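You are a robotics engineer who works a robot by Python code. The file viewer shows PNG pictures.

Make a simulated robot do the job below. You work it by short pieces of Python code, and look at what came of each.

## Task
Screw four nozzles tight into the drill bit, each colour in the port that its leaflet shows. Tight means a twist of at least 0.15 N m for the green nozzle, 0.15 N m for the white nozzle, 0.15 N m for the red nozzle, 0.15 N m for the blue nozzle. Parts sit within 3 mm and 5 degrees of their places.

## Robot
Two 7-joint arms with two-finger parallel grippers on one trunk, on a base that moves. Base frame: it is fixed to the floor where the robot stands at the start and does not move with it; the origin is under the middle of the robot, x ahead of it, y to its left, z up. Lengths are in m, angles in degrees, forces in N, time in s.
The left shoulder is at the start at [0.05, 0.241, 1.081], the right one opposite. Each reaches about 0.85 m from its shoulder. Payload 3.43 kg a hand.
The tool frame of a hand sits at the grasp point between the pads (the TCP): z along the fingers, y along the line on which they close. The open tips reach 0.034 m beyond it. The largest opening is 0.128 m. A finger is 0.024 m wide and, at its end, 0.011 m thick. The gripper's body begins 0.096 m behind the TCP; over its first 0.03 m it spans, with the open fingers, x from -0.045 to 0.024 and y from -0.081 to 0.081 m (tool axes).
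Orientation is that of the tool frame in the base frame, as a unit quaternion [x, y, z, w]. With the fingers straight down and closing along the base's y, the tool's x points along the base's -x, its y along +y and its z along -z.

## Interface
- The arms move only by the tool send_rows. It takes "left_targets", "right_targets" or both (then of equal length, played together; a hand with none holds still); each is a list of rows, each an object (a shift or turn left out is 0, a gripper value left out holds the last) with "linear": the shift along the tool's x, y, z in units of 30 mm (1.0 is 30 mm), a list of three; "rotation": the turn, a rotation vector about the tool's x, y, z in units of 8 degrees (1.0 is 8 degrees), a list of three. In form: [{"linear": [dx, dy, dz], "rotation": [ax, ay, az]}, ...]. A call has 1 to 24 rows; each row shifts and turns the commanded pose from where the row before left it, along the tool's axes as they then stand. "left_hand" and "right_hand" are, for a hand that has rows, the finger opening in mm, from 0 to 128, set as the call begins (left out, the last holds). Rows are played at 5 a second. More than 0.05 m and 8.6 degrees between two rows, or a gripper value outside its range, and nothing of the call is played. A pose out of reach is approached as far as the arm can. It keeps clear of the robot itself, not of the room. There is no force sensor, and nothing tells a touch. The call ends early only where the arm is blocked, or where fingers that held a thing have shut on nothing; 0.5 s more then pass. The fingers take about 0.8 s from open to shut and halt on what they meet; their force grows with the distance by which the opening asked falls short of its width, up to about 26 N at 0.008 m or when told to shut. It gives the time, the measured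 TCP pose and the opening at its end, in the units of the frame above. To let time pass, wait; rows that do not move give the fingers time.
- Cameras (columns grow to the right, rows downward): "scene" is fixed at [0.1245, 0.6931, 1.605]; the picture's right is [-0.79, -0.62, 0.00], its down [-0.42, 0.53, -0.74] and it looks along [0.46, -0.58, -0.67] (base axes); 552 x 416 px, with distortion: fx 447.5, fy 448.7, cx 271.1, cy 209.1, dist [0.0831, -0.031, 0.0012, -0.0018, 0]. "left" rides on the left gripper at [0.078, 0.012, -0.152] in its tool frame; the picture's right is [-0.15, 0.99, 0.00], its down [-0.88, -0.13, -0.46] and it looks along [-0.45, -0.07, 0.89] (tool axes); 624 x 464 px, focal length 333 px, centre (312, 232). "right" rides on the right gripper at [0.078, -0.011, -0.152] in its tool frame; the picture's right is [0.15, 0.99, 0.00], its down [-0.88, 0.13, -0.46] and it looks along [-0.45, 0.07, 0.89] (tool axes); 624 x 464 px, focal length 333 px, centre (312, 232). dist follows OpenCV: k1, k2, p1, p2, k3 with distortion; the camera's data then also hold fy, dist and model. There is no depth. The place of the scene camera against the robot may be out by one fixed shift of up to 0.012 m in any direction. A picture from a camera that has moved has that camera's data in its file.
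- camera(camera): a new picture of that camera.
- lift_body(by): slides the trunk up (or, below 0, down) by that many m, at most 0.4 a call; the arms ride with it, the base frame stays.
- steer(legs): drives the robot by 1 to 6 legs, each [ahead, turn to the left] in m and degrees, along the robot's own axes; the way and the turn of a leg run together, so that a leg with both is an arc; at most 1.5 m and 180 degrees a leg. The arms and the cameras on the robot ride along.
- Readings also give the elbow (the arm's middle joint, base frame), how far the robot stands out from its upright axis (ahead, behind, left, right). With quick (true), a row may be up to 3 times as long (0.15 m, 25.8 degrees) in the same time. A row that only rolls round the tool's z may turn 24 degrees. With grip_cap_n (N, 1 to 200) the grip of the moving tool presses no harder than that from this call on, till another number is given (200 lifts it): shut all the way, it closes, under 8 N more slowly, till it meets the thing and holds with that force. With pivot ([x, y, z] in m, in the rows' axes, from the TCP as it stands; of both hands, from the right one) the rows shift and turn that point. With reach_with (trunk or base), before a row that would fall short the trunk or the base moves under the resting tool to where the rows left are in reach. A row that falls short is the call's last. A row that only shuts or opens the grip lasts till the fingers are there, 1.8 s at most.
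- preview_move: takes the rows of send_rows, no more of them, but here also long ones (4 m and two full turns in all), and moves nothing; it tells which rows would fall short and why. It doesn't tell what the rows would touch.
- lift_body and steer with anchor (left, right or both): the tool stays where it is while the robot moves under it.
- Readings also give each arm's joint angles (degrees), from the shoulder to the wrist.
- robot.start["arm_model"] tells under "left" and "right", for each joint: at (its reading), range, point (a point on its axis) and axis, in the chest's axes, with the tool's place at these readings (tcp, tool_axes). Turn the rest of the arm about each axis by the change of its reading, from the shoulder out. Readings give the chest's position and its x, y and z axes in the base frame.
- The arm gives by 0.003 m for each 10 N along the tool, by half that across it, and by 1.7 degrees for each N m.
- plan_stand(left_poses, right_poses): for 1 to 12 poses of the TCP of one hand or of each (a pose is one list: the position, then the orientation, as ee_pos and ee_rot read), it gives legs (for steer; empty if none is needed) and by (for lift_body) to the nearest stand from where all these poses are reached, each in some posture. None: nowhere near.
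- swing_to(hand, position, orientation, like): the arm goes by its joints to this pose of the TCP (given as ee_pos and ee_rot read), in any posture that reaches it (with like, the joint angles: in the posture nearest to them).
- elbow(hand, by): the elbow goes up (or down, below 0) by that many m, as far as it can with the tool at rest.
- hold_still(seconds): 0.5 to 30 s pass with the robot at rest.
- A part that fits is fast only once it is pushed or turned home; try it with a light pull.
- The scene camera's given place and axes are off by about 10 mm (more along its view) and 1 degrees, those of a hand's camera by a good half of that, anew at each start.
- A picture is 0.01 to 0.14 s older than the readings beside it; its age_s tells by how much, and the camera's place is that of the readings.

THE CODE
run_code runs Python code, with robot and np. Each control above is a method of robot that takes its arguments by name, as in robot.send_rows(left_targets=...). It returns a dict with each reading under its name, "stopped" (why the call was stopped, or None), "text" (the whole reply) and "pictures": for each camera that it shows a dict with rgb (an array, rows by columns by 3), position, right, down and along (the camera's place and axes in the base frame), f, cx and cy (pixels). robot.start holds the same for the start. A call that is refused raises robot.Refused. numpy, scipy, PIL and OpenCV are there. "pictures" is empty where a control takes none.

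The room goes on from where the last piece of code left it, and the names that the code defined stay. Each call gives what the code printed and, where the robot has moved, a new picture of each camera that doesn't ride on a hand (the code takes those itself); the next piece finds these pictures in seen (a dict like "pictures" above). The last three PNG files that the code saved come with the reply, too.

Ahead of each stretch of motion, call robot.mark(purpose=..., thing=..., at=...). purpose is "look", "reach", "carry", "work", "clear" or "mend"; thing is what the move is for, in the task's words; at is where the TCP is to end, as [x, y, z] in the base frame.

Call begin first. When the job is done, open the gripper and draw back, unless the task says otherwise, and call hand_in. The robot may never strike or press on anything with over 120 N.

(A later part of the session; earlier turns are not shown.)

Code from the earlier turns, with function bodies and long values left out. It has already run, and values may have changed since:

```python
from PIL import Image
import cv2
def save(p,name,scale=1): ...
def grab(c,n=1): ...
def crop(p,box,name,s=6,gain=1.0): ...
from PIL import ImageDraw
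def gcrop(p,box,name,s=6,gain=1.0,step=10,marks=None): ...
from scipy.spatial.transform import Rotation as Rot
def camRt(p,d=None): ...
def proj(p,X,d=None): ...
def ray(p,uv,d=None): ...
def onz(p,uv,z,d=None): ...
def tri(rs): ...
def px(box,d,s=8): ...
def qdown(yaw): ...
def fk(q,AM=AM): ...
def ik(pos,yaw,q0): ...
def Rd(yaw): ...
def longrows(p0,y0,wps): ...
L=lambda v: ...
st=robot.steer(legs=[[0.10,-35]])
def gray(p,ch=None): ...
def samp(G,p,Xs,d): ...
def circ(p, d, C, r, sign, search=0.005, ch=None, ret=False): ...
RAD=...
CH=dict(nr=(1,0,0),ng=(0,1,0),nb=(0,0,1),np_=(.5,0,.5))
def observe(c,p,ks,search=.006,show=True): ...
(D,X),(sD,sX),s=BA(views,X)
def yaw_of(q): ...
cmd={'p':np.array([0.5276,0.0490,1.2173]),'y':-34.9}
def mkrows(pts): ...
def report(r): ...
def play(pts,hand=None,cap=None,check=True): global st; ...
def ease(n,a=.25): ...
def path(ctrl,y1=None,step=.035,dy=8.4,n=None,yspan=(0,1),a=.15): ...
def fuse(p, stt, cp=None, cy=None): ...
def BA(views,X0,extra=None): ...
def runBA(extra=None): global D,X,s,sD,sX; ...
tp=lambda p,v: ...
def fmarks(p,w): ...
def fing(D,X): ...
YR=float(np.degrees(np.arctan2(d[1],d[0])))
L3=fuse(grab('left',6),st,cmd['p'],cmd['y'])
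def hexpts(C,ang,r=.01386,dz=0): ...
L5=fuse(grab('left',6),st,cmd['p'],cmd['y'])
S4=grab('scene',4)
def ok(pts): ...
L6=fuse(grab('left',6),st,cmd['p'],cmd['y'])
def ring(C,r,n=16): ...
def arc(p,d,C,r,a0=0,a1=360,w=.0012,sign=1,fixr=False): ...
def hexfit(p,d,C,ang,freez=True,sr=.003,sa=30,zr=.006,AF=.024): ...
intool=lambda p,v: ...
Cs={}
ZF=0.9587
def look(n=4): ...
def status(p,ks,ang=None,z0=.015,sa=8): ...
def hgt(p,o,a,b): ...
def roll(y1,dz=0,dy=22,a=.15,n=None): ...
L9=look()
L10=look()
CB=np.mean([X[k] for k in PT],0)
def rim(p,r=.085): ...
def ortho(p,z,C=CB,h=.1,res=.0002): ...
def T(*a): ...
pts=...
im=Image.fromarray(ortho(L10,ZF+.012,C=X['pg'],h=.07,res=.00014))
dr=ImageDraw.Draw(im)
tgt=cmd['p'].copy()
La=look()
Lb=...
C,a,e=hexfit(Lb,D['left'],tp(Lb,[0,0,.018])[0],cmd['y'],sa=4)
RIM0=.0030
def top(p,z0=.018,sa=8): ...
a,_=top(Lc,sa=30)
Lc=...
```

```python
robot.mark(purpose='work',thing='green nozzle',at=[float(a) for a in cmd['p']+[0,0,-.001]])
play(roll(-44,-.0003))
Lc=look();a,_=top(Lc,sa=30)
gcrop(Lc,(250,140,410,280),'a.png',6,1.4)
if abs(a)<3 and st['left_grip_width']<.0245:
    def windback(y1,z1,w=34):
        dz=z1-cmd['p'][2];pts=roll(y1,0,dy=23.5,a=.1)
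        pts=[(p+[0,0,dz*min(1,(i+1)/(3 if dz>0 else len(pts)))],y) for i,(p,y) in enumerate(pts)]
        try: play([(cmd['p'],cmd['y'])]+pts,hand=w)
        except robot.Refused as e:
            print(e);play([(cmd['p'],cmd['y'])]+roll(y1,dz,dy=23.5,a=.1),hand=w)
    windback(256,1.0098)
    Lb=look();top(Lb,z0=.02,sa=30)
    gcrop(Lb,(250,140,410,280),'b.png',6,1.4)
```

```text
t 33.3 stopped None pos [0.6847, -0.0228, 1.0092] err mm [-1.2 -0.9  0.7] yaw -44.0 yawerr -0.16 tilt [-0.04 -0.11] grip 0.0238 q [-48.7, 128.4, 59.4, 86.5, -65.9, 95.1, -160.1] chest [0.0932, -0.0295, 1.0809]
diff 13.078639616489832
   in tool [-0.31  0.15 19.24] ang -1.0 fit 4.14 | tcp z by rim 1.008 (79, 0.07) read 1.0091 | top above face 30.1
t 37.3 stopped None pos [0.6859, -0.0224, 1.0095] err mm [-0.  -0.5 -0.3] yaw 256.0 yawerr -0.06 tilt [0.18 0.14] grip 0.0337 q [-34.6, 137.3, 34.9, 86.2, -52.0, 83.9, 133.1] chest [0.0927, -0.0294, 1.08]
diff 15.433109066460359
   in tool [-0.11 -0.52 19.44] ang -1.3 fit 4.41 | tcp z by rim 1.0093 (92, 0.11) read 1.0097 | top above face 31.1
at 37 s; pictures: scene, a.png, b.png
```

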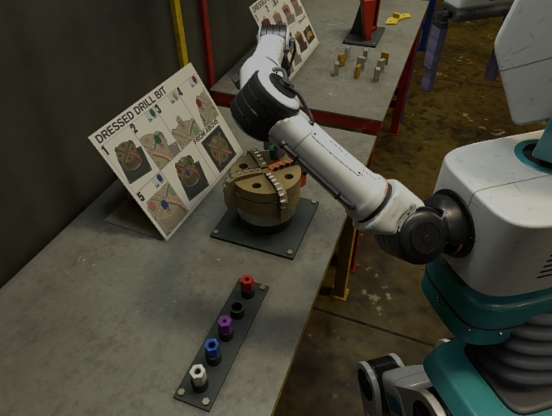

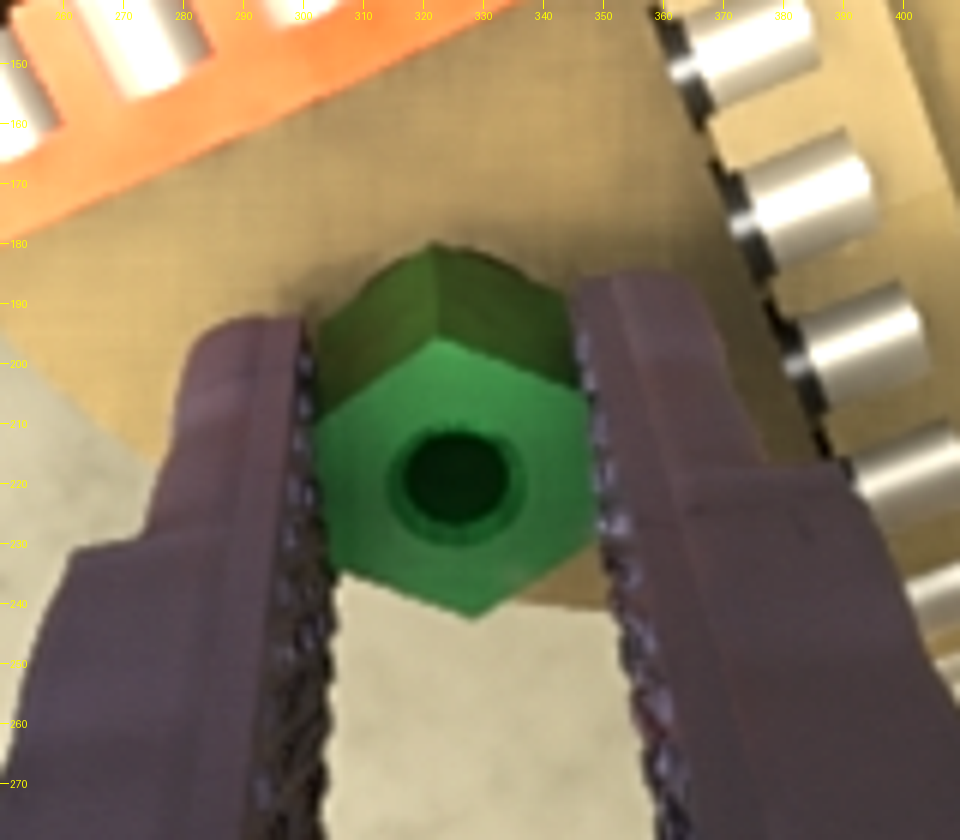

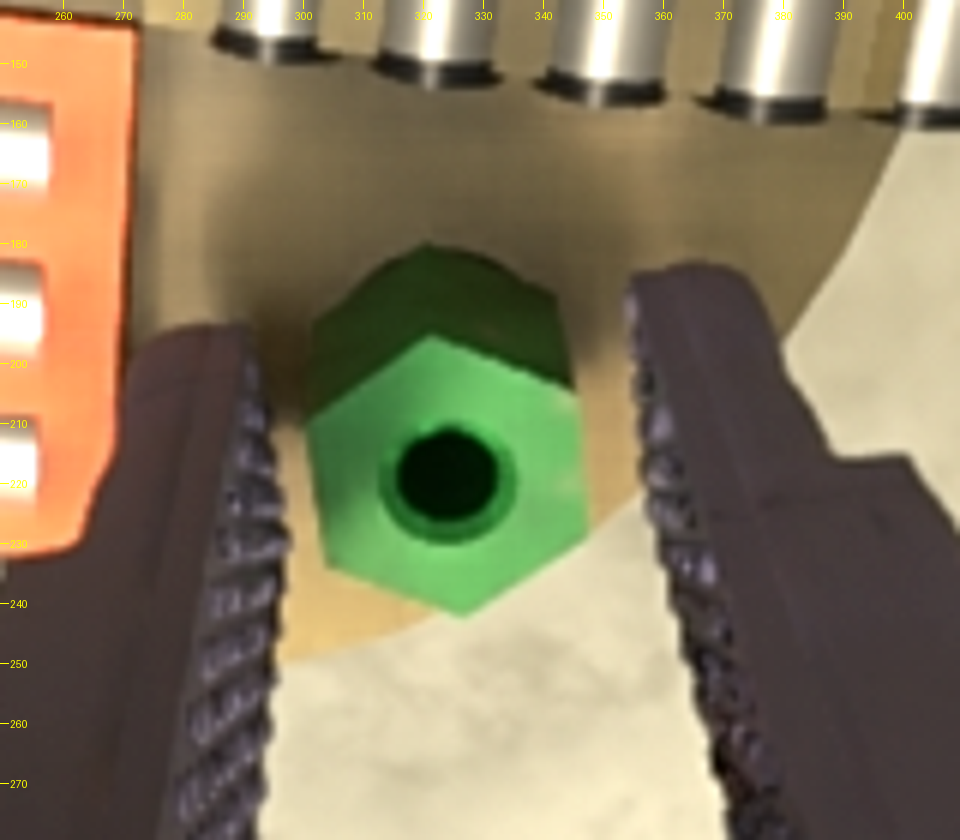

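```python
def stroke(y1,pitch=.002,cap=15):
    dz=-pitch*(cmd['y']-y1)/360
    play([(cmd['p'],cmd['y'])]+roll(y1,dz,dy=23.5,a=.1),hand=0,cap=cap)
ims=[]
def strip(ps,name='a.png',box=(270,150,390,270),s=4,gain=1.4):
    I=[np.array(crop(p,box,'/tmp/t.png',s,gain)) for p in ps];Image.fromarray(np.concatenate(I,1)).save(name)
z0=.0195
for i in range(2):
    robot.mark(purpose='work',thing='green nozzle',at=[float(a) for a in cmd['p']])
    stroke(-44)
    Lc=look();a,it=top(Lc,z0=z0,sa=30);ims.append(Lc)
    if abs(a)>3 or st['left_grip_width']>.0243: break
    windback(256,1.0095)
    z0+=.0016
    Lb=look();a,it=top(Lb,z0=z0,sa=30);ims.append(Lb)
    if abs(a)>4: break
strip(ims)
```

```text
t 42.0 stopped None pos [0.6842, -0.0226, 1.0064] err mm [-1.7 -0.7 -1.7] yaw -44.0 yawerr -0.3 tilt [-0.26 -0.02] grip 0.0236 q [-48.3, 128.4, 58.8, 86.4, -65.5, 94.9, -160.4] chest [0.0927, -0.0294, 1.0803]
diff 2.3435151414677278
   in tool [-0.54  0.15 19.78] ang -1.2 fit 4.1 | tcp z by rim 1.0073 (80, 0.08) read 1.007 | top above face 28.8
t 46.0 stopped None pos [0.6852, -0.0226, 1.0096] err mm [-0.7 -0.7  0.1] yaw 256.0 yawerr -0.22 tilt [ 0.07 -0.09] grip 0.0336 q [-34.8, 136.9, 35.6, 86.3, -52.5, 84.2, 133.3] chest [0.0927, -0.0294, 1.08]
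diff 3.073191819554966
   in tool [ 0.05 -0.25 21.58] ang -1.0 fit 4.42 | tcp z by rim 1.0097 (91, 0.11) read 1.0099 | top above face 29.4
t 50.5 stopped None pos [0.685, -0.0215, 1.0077] err mm [-0.9  0.4 -0.1] yaw -44.0 yawerr -0.56 tilt [-0.21  0.09] grip 0.0239 q [-48.4, 128.7, 58.9, 86.2, -65.5, 95.1, -160.6] chest [0.0927, -0.0291, 1.0801]
diff 1.52839255452402
   in tool [-0.33  0.12 21.93] ang -0.4 fit 4.04 | tcp z by rim 1.0078 (82, 0.08) read 1.0081 | top above face 27.1
t 54.3 stopped None pos [0.6866, -0.023, 1.011] err mm [ 0.7 -1.1  1.5] yaw 256.0 yawerr -0.22 tilt [ 0.14 -0.18] grip 0.0336 q [-34.9, 136.7, 35.9, 86.3, -52.6, 84.3, 133.4] chest [0.0927, -0.0294, 1.0798]
diff 7.028040266725611
   in tool [ 0.69 -0.11 23.46] ang -0.4 fit 4.29 | tcp z by rim 1.0103 (93, 0.14) read 1.0108 | top above face 28.2
at 54 s; pictures: scene, t.png, a.png
```

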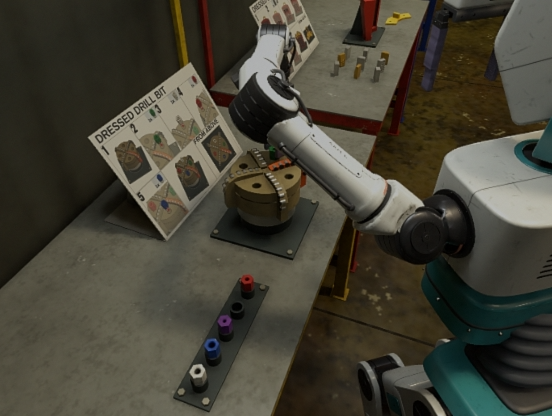

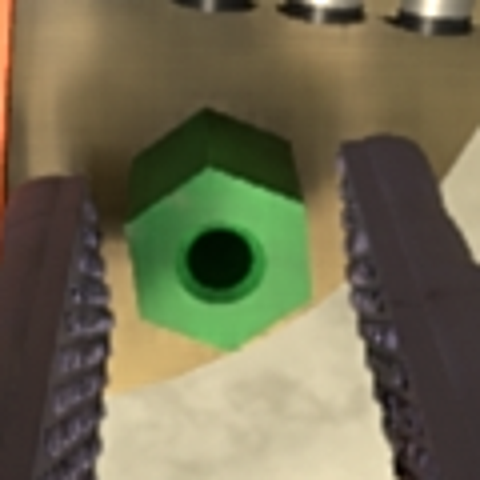

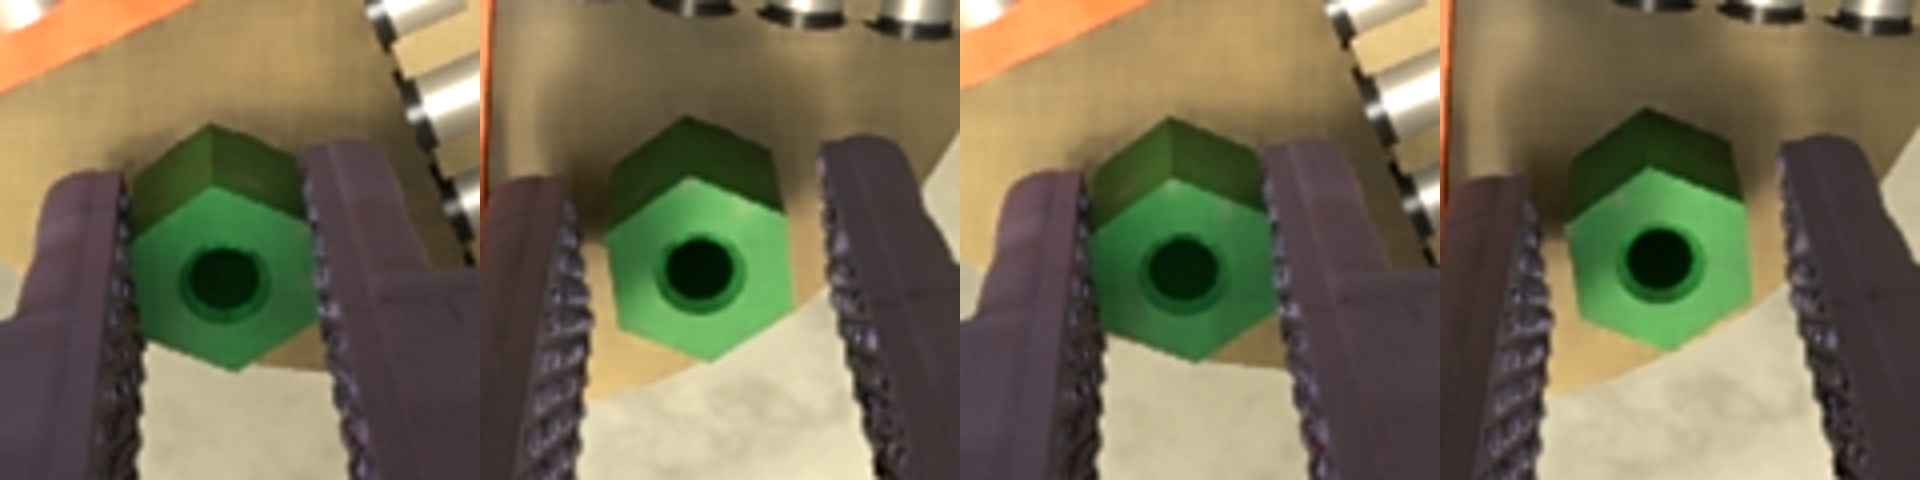

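```python
def strip(ps,name='a.png',box=(270,150,390,270),s=4,gain=1.4):
    I=[cv2.resize(np.clip(p['rgb'][box[1]:box[3],box[0]:box[2]]*float(gain),0,255).astype(np.uint8),None,fx=s,fy=s,interpolation=cv2.INTER_CUBIC) for p in ps];Image.fromarray(np.concatenate(I,1)).save(name)
ims=[]
robot.mark(purpose='work',thing='green nozzle',at=[float(a) for a in cmd['p']])
stroke(-44,pitch=.0025)
Lc=look();a,it=top(Lc,z0=.0235,sa=30);ims.append(Lc)
if abs(a)<3 and st['left_grip_width']<.0243:
    windback(256,1.0066)
    Lb=look();a,it=top(Lb,z0=.0225,sa=30);ims.append(Lb)
strip(ims,s=6)
S5=grab('scene',4);gcrop(S5,(240,125,310,185),'c.png',12,1.6)
```

```text
t 59.1 stopped None pos [0.6844, -0.0228, 1.007] err mm [-1.5 -0.9 -0.4] yaw -44.0 yawerr 0.1 tilt [-0.15 -0.06] grip 0.027 q [-49.3, 128.2, 60.2, 86.3, -66.3, 95.5, -159.7] chest [0.0926, -0.0295, 1.0805]
diff 9.612060906646036
   in tool [ 0.83  0.17 21.93] ang 34.1 fit 4.42 | tcp z by rim 1.0072 (84, 0.08) read 1.0076 | top above face 26.5
diff 0.7964801653660349
at 59 s; pictures: scene, a.png, c.png
```

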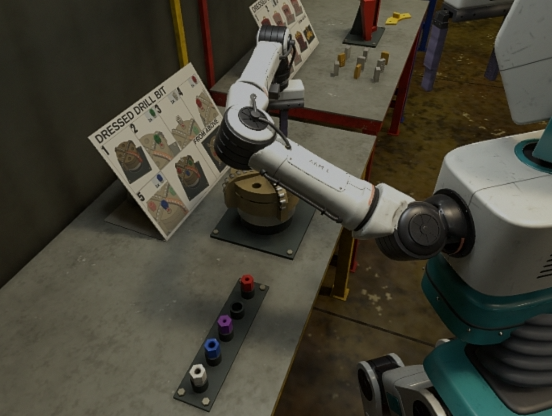

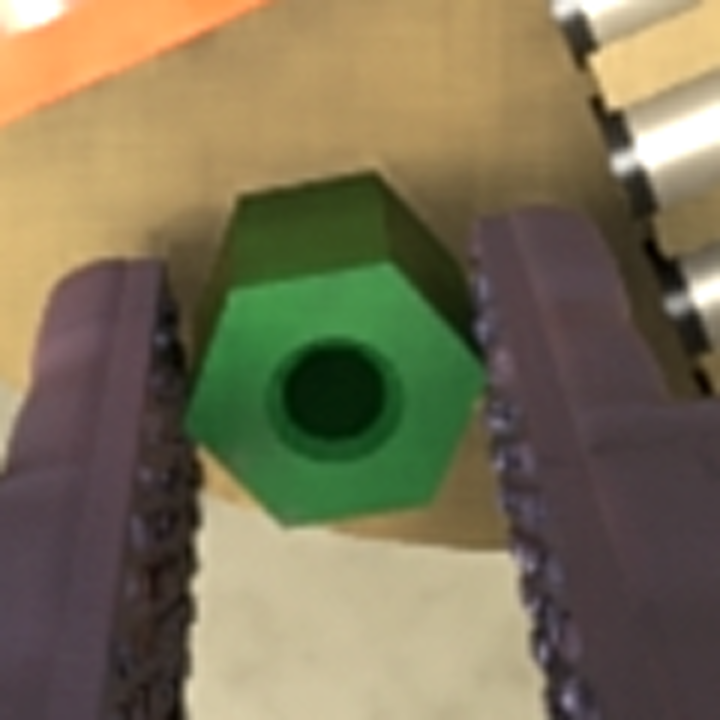

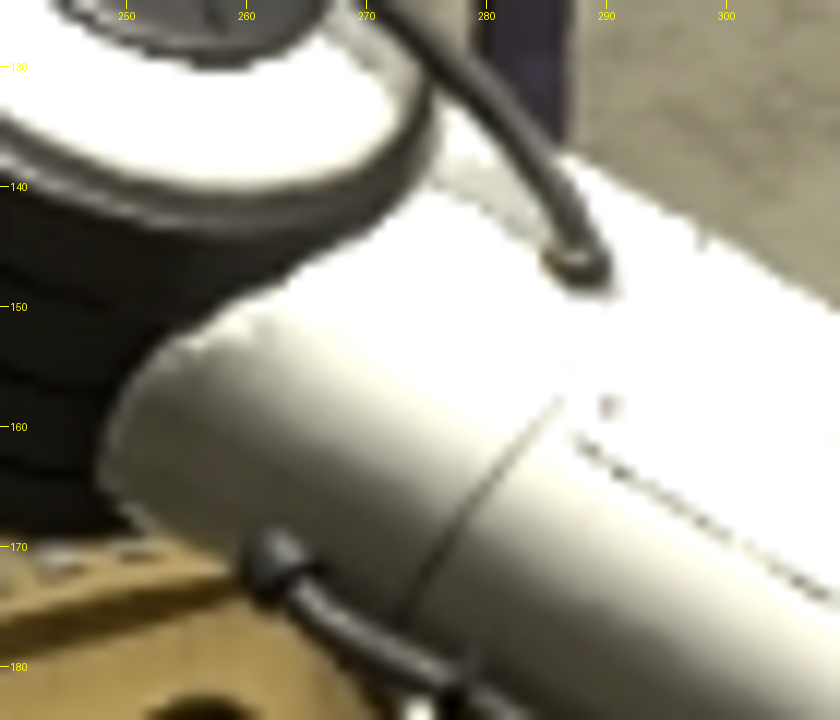

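```python
for z in (.827,.829,.831):
    C0=np.array([X['ng'][0],X['ng'][1],z])
    uv,C,r,e=circ(S4,D['scene'],C0,.0105,1,.003);print('scene',z,((C-C0)*1000).round(2),r,e)
    C,r,e=arc(L5,D['left'],C0,.0105,0,360,w=.0015);print('hand',z,intool(L5,C),((C-C0)*1000).round(2),r,e)
for k in ('nw','nb','np_','nr'):
    for z in (.855,):
        C0=np.array([X[k][0],X[k][1],z]);C,a,e=hexfit(S4,D['scene'],C0,YR,freez=False,sr=.002,sa=5);print(k,((C-C0)*1000).round(2),a,e)
# head height from near top and bottom corners in the last view
C,a,e=hexfit(Lc,D['left'],tp(Lc,[0,0,.022])[0],cmd['y']+34,sa=4);print(intool(Lc,C),a)
gcrop(Lc,(295,168,360,245),'a.png',13,1.4,marks=proj(Lc,np.r_[hexpts(C,a),hexpts(C,a,dz=-.026)[1:5]],D['left']))
C=tp(L3,[-.0002,.0001,.0152])[0]
gcrop(L3,(290,160,360,250),'b.png',11,1.6,marks=proj(L3,np.r_[hexpts(C,YR),hexpts(C,YR,dz=-.026)[2:5],ring(C+[0,0,-.026],.0145,24)],D['left']))
```

```text
scene 0.827 [-0.02  0.13  0.  ] 0.010544183432618296 0.231781754599313
hand 0.827 [ -0.45  -0.23 127.96] [-0.45  0.53  0.  ] 0.011144523725903407 0.16856200546685066
scene 0.829 [-1.08  1.14  0.  ] 0.010517066981141283 0.23114081296465144
hand 0.829 [  0.12  -0.2  125.96] [-0.31 -0.02  0.  ] 0.01106221227178879 0.16781747203200173
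scene 0.831 [-2.14  2.15  0.  ] 0.010489897249395778 0.2305347043957051
hand 0.831 [  0.68  -0.16 123.96] [-0.17 -0.57  0.  ] 0.010980199759672852 0.167172792820098
nw [-0.54  0.36  0.  ] 107.90369072770156 3.609257850688505
nb [-0.69  0.72  0.  ] 109.24745092242514 2.8687089301216155
np_ [-0.7  0.8  0. ] 108.18907284761286 2.729992446433351
nr [-1.39  1.35  0.  ] 93.18631423959994 2.1973573603594407
[ 0.84  0.17 21.93] -9.946699595446606
at 59 s; pictures: a.png, b.png
```

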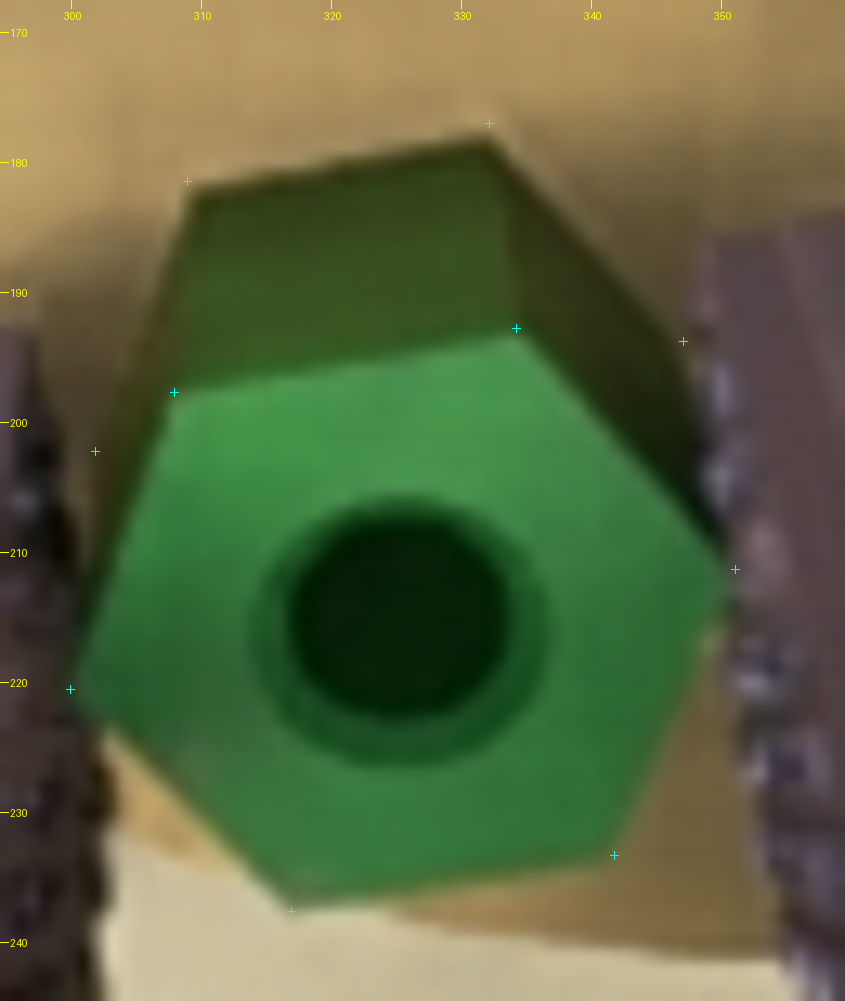

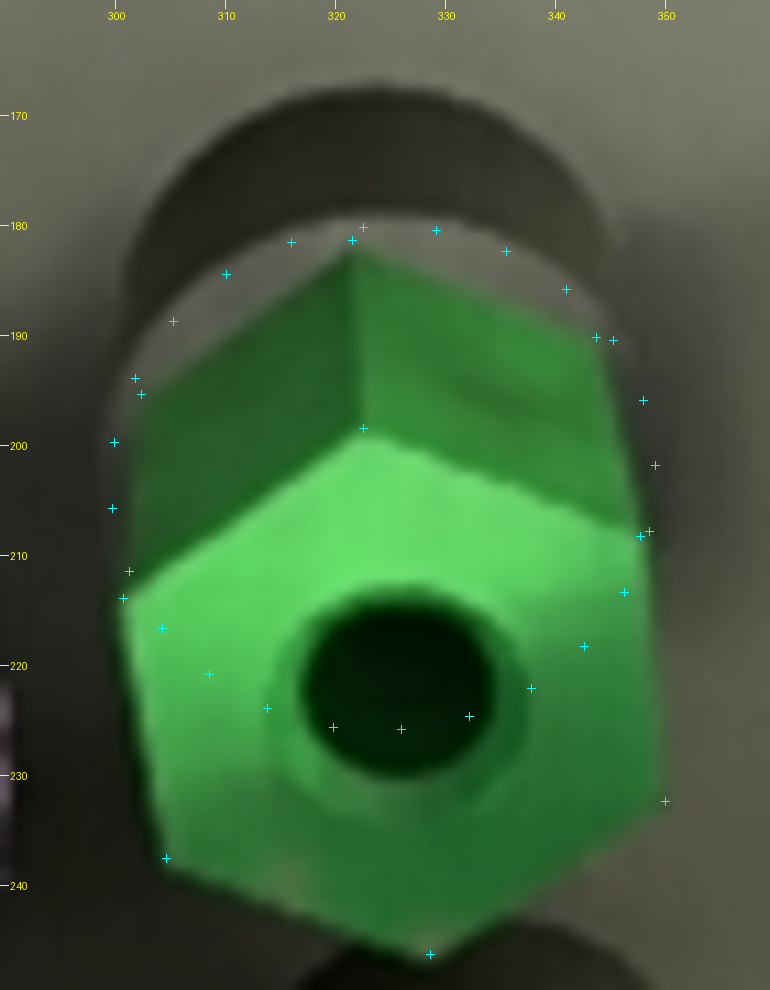

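```python
robot.mark(purpose='work',thing='green nozzle',at=[float(a) for a in cmd['p']])
play([(cmd['p'],cmd['y'])]+roll(-10,0,a=.3),hand=32)
Ld=look();top(Ld,z0=.022,sa=30)
play([(cmd['p'],cmd['y'])]+roll(-22,0,n=3,a=.3),hand=0,cap=26)
Le=look();top(Le,z0=.022,sa=30)
def trueyaw(p,a='pb',b='pw'):
    o={k:circ(p,D['left'],X[k],.0105,1,.003)[1] for k in (a,b)}
    d1=o[b]-o[a];d0=X[b]-X[a]
    return np.degrees(np.arctan2(d0[1],d0[0])-np.arctan2(d1[1],d1[0]))
for p in (Lc,Ld,Le):
    dy=trueyaw(p);C,a,e=hexfit(p,D['left'],tp(p,[0,0,.022])[0],-14,sa=10)
    print('hand yaw',round(yaw_of(Rot.from_matrix(p['tR']).as_quat())+dy,2),'hex',round(a+dy,2),e)
strip([Lc,Ld,Le],s=5)
```

```text
t 60.6 stopped None pos [0.6842, -0.0224, 1.0072] err mm [-1.7 -0.5 -0.2] yaw -10.0 yawerr 0.02 tilt [-0.24 -0.09] grip 0.0321 q [-46.0, 129.5, 55.1, 86.3, -63.7, 93.2, -126.9] chest [0.0928, -0.0293, 1.0805]
diff 11.596211409519599
   in tool [ 1.24  0.22 20.  ] ang -1.1 fit 4.34 | tcp z by rim 1.0074 (106, 0.08) read 1.0076 | top above face 28.7
t 62.2 stopped None pos [0.6847, -0.0227, 1.0072] err mm [-1.2 -0.8 -0.2] yaw -22.0 yawerr 1.02 tilt [-0.15 -0.2 ] grip 0.0253 q [-47.4, 128.8, 57.3, 86.4, -64.9, 94.1, -137.6] chest [0.0937, -0.0301, 1.08]
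diff 11.4412151396257
   in tool [ 1.73  0.12 20.51] ang 9.4 fit 4.12 | tcp z by rim 1.0074 (100, 0.08) read 1.0072 | top above face 28.2
hand yaw -43.85 hex -9.86 4.4186008163629
hand yaw -10.18 hex -11.27 4.343775920285073
hand yaw -21.23 hex -12.77 4.116914059776667
at 62 s; pictures: scene, a.png
```

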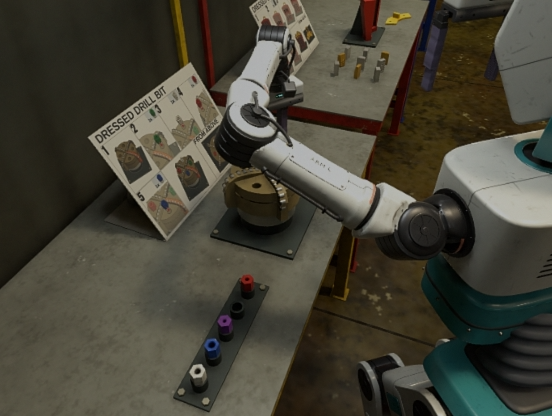

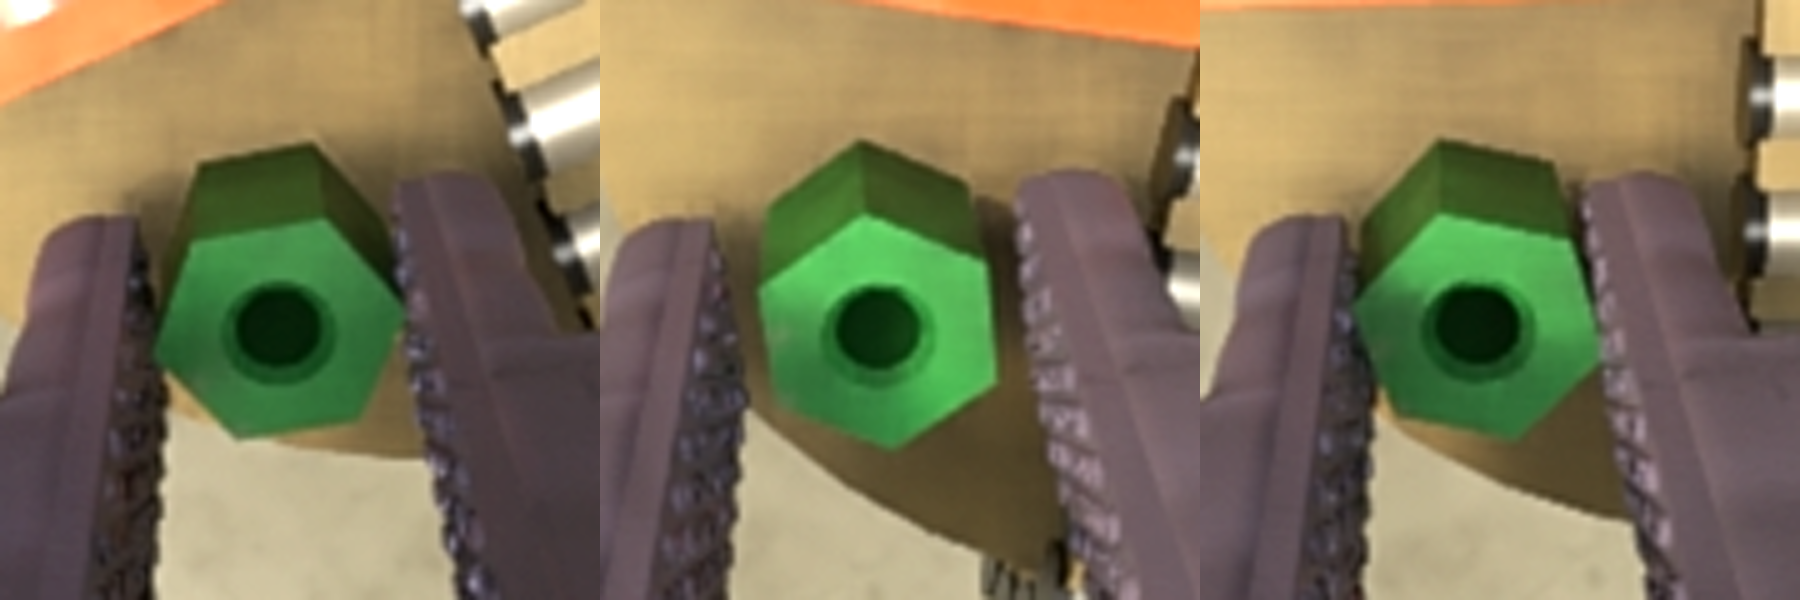

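```python
F=lambda v:[float(a) for a in v]
NAME=dict(g='green nozzle',w='white nozzle',r='red nozzle',b='blue nozzle')
def clear(k):
    tgt=cmd['p'].copy();tgt[2]=1.04
    robot.mark(purpose='clear',thing=NAME[k],at=F(tgt))
    play([(cmd['p'],cmd['y'])]+path([tgt],n=2,a=.4),hand=32)
def approach(k):
    tgt=X['n'+k].copy();tgt[2]=.905
    pts=path([cmd['p']+[-.01,.03,.04],np.r_[tgt[:2]+[.02,-.04],1.10],tgt+[0,0,.08],tgt],YR,step=.042,a=.2)
    for p,y in pts:
        if np.linalg.norm(p[:2]-CB[:2])<.15: assert p[2]>1.035,p
    robot.mark(purpose='reach',thing=NAME[k],at=F(tgt))
    play(pts,hand=42)
    p=look()
    C,a,e=hexfit(p,D['left'],np.r_[X['n'+k][:2],.8548],YR,freez=False,sr=.003,sa=8)
    uv,C2,r,e2=circ(p,D['left'],X['n'+k],RAD['n'+k],1,.004,CH.get('n'+k))
    print('hex',intool(p,C),round(a-cmd['y'],1),round(e,2),'bore',intool(p,C2),round(e2,2))
    return p,C,a
clear('g')
Lh,C,a=approach('w')
save(Lh,'a.png',2)
S5=grab('scene',4);gcrop(S5,(220,125,320,205),'c.png',10,1.6)
```

```text
t 63.4 stopped None pos [0.6851, -0.0217, 1.04] err mm [-0.8  0.2  0. ] yaw -22.0 yawerr -0.15 tilt [-0.13 -0.09] grip 0.0323 q [-44.9, 130.7, 58.0, 82.7, -62.9, 98.0, -139.9] chest [0.0936, -0.0299, 1.08]
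t 68.0 stopped None pos [0.4813, 0.4574, 0.9055] err mm [1.5 1.2 0.5] yaw 107.6 yawerr -0.23 tilt [ 0.25 -0.04] grip 0.0423 q [79.4, 146.8, -79.4, 110.0, -80.0, 91.1, -73.4] chest [0.0937, -0.0298, 1.0795]
diff 10.091515390141467
hex [-0.51  1.11 50.84] 0.2 4.83 bore [-0.48  1.39 53.04] 0.14
diff 0.7977837002972873
at 68 s; pictures: scene, a.png, c.png
```

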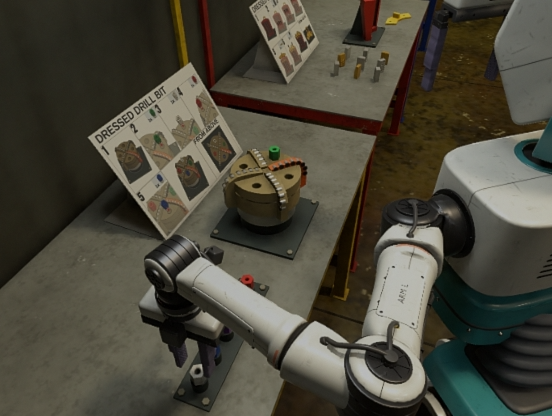

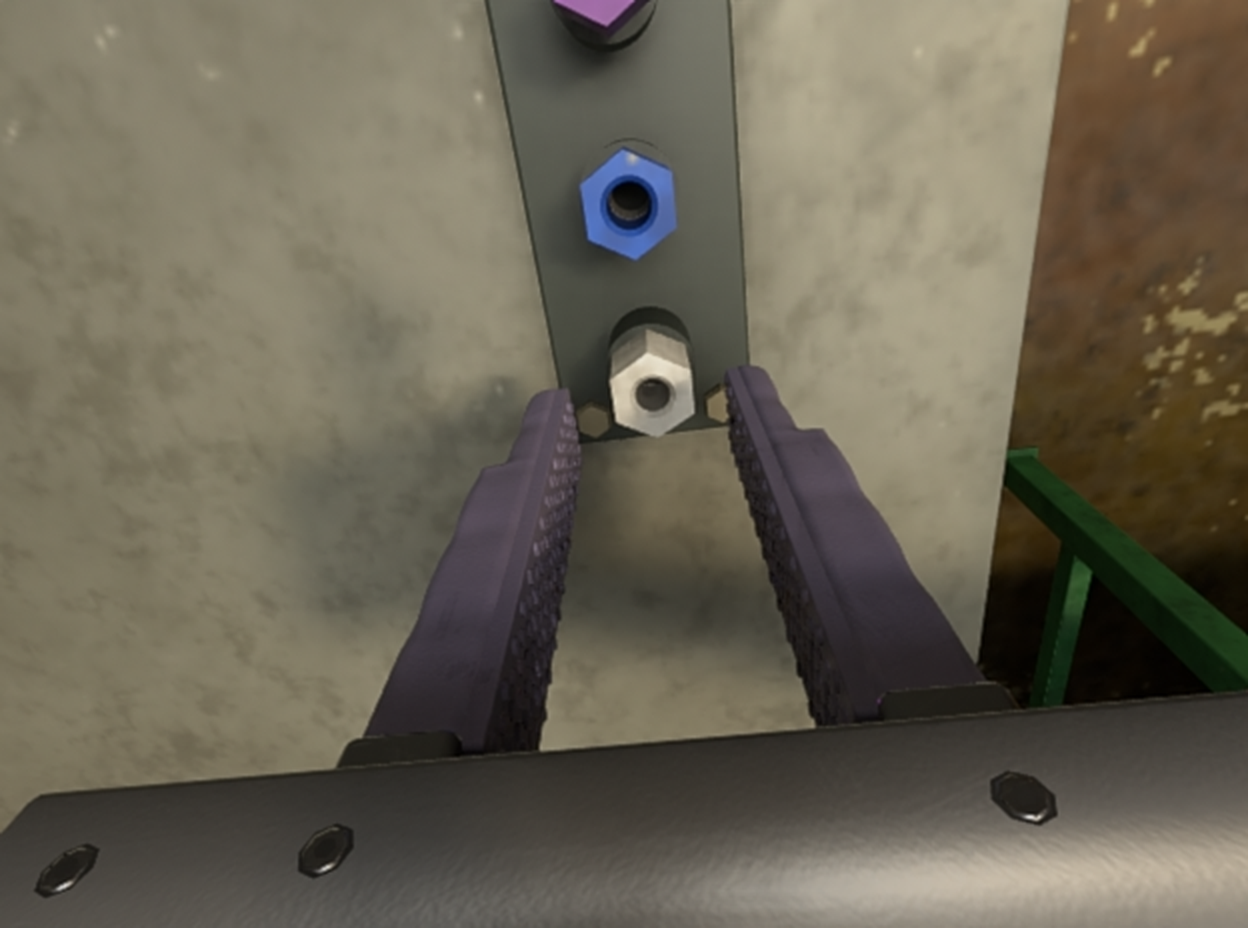

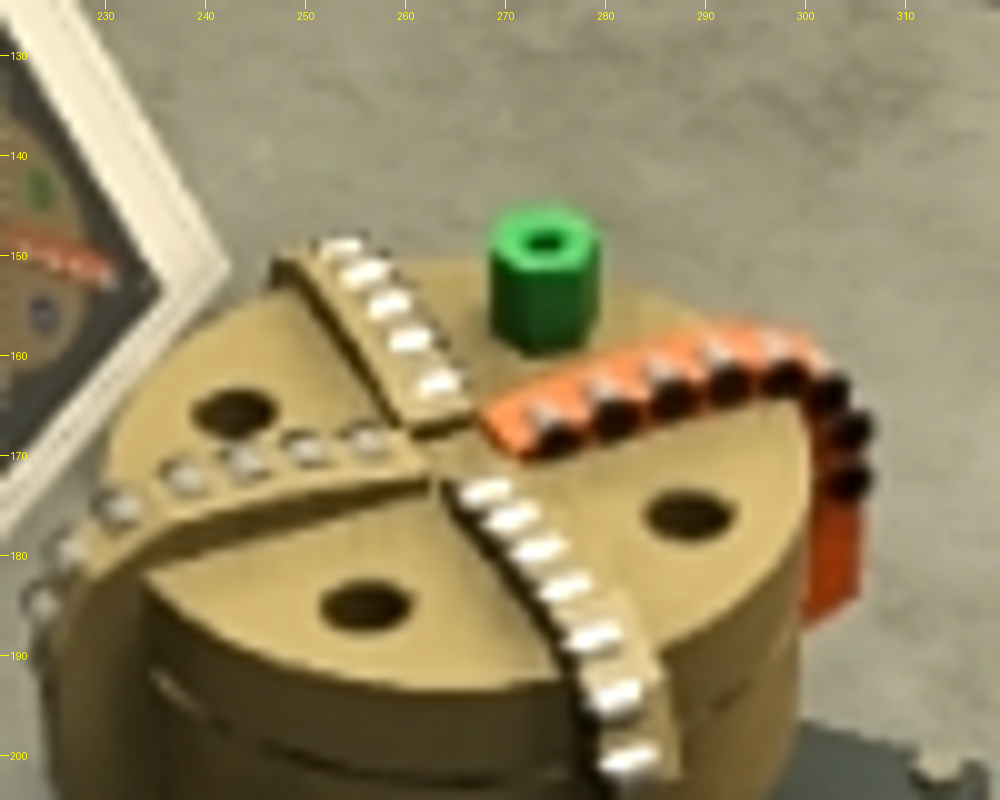

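```python
def pick(k,p,C,a):
    it=intool(p,C)/1000
    tgt=cmd['p']+Rd(cmd['y'])@(it-[-.0001,.0002,.0165])
    robot.mark(purpose='reach',thing=NAME[k],at=F(tgt))
    play(path([tgt+[0,0,.02],tgt],cmd['y']+float(np.clip(a-cmd['y'],-8,8)),n=3,a=.4))
    q=look(2);C,a,e=hexfit(q,D['left'],np.r_[X['n'+k][:2],.8548],YR,freez=False,sr=.003,sa=8);print('at grip',intool(q,C),round(a-cmd['y'],1),e)
    assert np.abs(intool(q,C)[:2]).max()<1.6
    play([(cmd['p'],cmd['y'])],hand=0,cap=26)
    assert .0225<st['left_grip_width']<.0243
def carry(k,y1):
    tgt=X['p'+k]+[.0005,.0003,.090]
    robot.mark(purpose='carry',thing=NAME[k],at=F(tgt))
    play(path([cmd['p']+[0,0,.06]],n=3,a=.4))
    ctrl=[np.r_[cmd['p'][:2]+[0,-.005],1.09],tgt+[-.03,.06,.07],tgt+[0,0,.04],tgt]
    pts=path(ctrl,y1,n=24,a=.12)
    for p,y in pts[:-4]:
        if np.linalg.norm(p[:2]-CB[:2])<.135: assert p[2]>1.06,p
    play(pts)
    return look(6)
def aim(k,p):
    C,a,e=hexfit(p,D['left'],tp(p,[0,0,.0165])[0],cmd['y'],freez=False,sa=6,sr=.002);n=intool(p,C)
    print('nozzle',n,round(a-cmd['y'],1),round(e,2))
    c0=cmd['y']+180
    C,r,e=arc(p,D['left'],np.r_[X['p'+k][:2],ZF]+(p['tp']-rim(p)[0])*[1,1,0],.0113,c0-100,c0+100,w=.001,fixr=True);o=intool(p,C)
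    print('port',o,round(e,2),'rim',rim(p),p['tp'])
    print('port by rim',intool(p,np.r_[X['p'+k][:2],ZF]+(p['tp']-rim(p)[0])*[1,1,0]))
    gcrop(p,(285,145,365,255),'b.png',9,1.2,marks=proj(p,ring(C,.0113),D['left']));save(p,'a.png',2)
    return n,o
pick('w',Lh,C,a)
Lw=carry('w',286)
n,o=aim('w',Lw)
```

```text
t 69.1 stopped None pos [0.4812, 0.4559, 0.8712] err mm [ 2.4 -0.4  0.5] yaw 107.8 yawerr -0.4 tilt [ 0.25 -0.04] grip 0.0423 q [80.9, 146.7, -85.4, 111.1, -83.0, 86.6, -73.1] chest [0.0936, -0.0299, 1.0796]
diff 10.123649563439434
at grip [-0.61  0.33 16.91] -0.1 4.825552042894092
t 69.8 stopped None pos [0.4811, 0.4558, 0.8707] err mm [ 2.3 -0.5  0. ] yaw 107.8 yawerr -0.4 tilt [ 0.41 -0.02] grip 0.0238 q [80.9, 146.7, -85.5, 111.1, -83.1, 86.5, -73.1] chest [0.0936, -0.0298, 1.0795]
t 70.8 stopped None pos [0.4786, 0.4574, 0.9309] err mm [-0.2  1.1  0.2] yaw 107.8 yawerr -0.4 tilt [ 0.25 -0.04] grip 0.0238 q [78.8, 146.8, -74.6, 108.8, -78.1, 95.2, -73.8] chest [0.0937, -0.0297, 1.0798]
t 76.0 stopped None pos [0.723, 0.0509, 1.0455] err mm [ 0.1 -0.  -1.5] yaw 286.0 yawerr 0.26 tilt [-0.07 -0.09] grip 0.0238 q [-26.4, 136.9, 22.0, 77.6, -47.1, 87.8, 148.0] chest [0.0938, -0.0299, 1.08]
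diff 7.5714591622458
nozzle [-0.52  0.27 16.5 ] 0.0 4.33
port [-0.02  0.2  87.27] 0.24 rim (array([0.723 , 0.0521, 1.0492]), np.float64(83.79), 120, 0.09) [0.7223 0.0505 1.046 ]
port by rim [-1.1  -0.76 87.27]
at 76 s; pictures: scene, b.png, a.png
```

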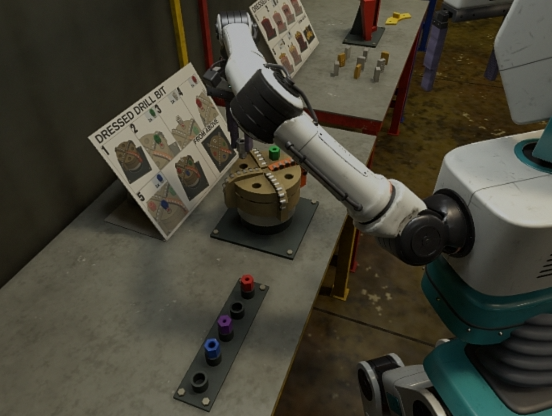

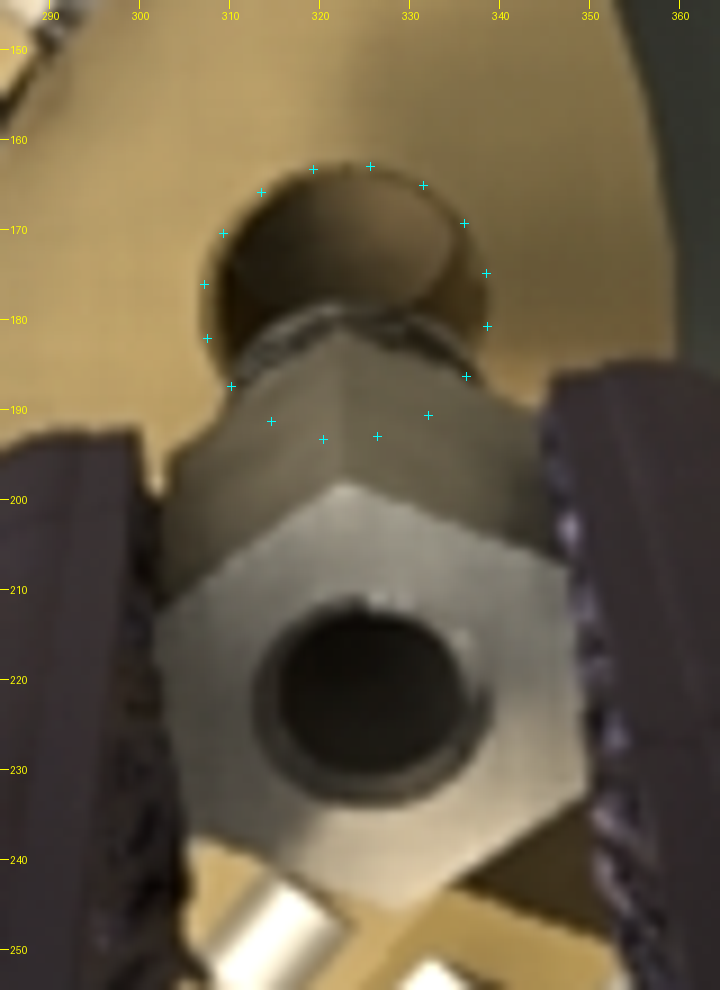

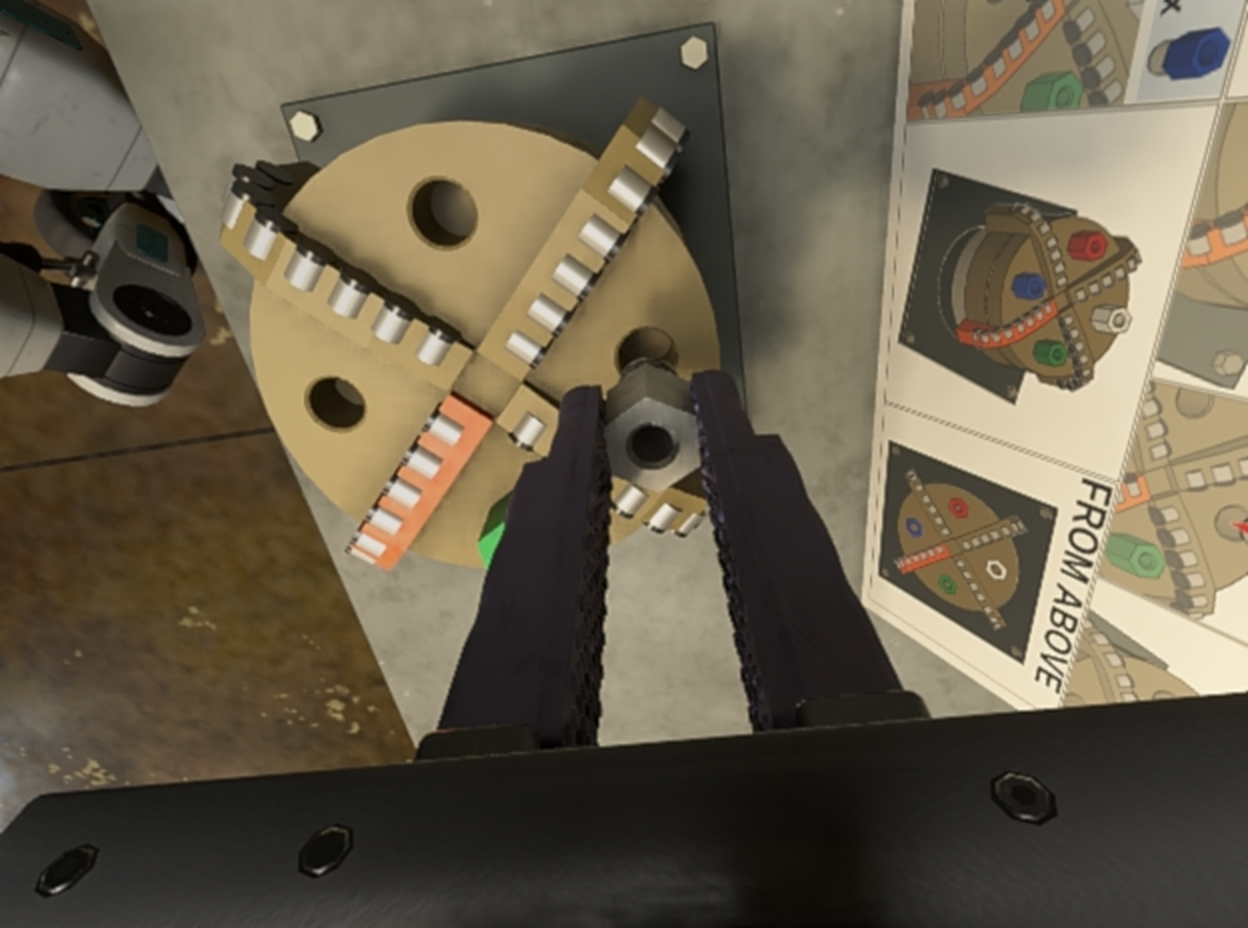

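```python
def zrim(p): return rim(p)[0][2]-RIM0
def insert(k,p,n,o,y0):
    d=(o-n)/1000;d[2]=0
    zc=1.0078+(n[2]-15.2)/1000
    tgt=cmd['p']+Rd(cmd['y'])@d;tgt[2]=zc-.003+(cmd['p'][2]-(p['tp'][2]+zrim(p))/2)
    robot.mark(purpose='carry',thing=NAME[k],at=F(tgt))
    play(path([tgt+[0,0,.03],tgt+[0,0,.02],tgt],y0,n=6,a=.45,yspan=(0,.7)))
    q=look();top(q,z0=n[2]/1000);print('expected contact',zc)
    assert abs(zrim(q)-zc)<.002
    return q
def first(k,y1):
    robot.mark(purpose='work',thing=NAME[k],at=F(cmd['p']+[0,0,-.001]))
    play(roll(y1,-.001,dy=23.5,a=.1))
    q=look();a,it=top(q,z0=.0165,sa=30);assert abs(a)<3 and st['left_grip_width']<.0243
    tgt=cmd['p'].copy();tgt[2]=1.0105
    play(path([tgt],n=2,a=.45))
    q2=look();top(q2,z0=.0165);print('rise in pull mm',(zrim(q2)-zrim(q))*1000)
    return q,q2
q0=insert('w',Lw,n,o,302)
q1,q2=first('w',-32)
strip([q0,q1,q2],s=5,gain=1.2)
```

```text
t 77.5 stopped None pos [0.7213, 0.0497, 1.0103] err mm [-1.4 -1.7  3.3] yaw 302.0 yawerr -0.57 tilt [-0.26  0.01] grip 0.0238 q [-27.1, 137.1, 17.3, 81.8, -46.2, 81.0, 163.4] chest [0.0932, -0.0299, 1.0801]
diff 2.644265307250221
   in tool [-0.11  0.28 15.88] ang -0.5 fit 3.79 | tcp z by rim 1.0085 (113, 0.09) read 1.0098 | top above face 34.0
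expected contact 1.0091
t 81.1 stopped None pos [0.7229, 0.0512, 1.0072] err mm [ 0.2 -0.2  1.2] yaw -32.0 yawerr -0.3 tilt [-0.17 -0.19] grip 0.0238 q [-46.5, 120.7, 56.9, 82.0, -70.1, 98.5, -159.5] chest [0.0933, -0.03, 1.08]
diff 9.695050011052166
   in tool [-0.26  0.14 16.31] ang 0.6 fit 4.03 | tcp z by rim 1.007 (98, 0.08) read 1.0073 | top above face 32.0
t 81.6 stopped None pos [0.7229, 0.0512, 1.0072] err mm [ 0.2 -0.2 -3.3] yaw -32.0 yawerr -0.41 tilt [-0.17 -0.19] grip 0.0238 q [-46.3, 120.7, 56.8, 82.1, -70.0, 98.5, -159.5] chest [0.0938, -0.03, 1.0799]
diff 3.8399542716622457
   in tool [-0.26  0.14 16.3 ] ang 0.6 fit 4.03 | tcp z by rim 1.0069 (97, 0.08) read 1.0073 | top above face 31.9
rise in pull mm -0.02078497514190758
at 82 s; pictures: scene, a.png
```

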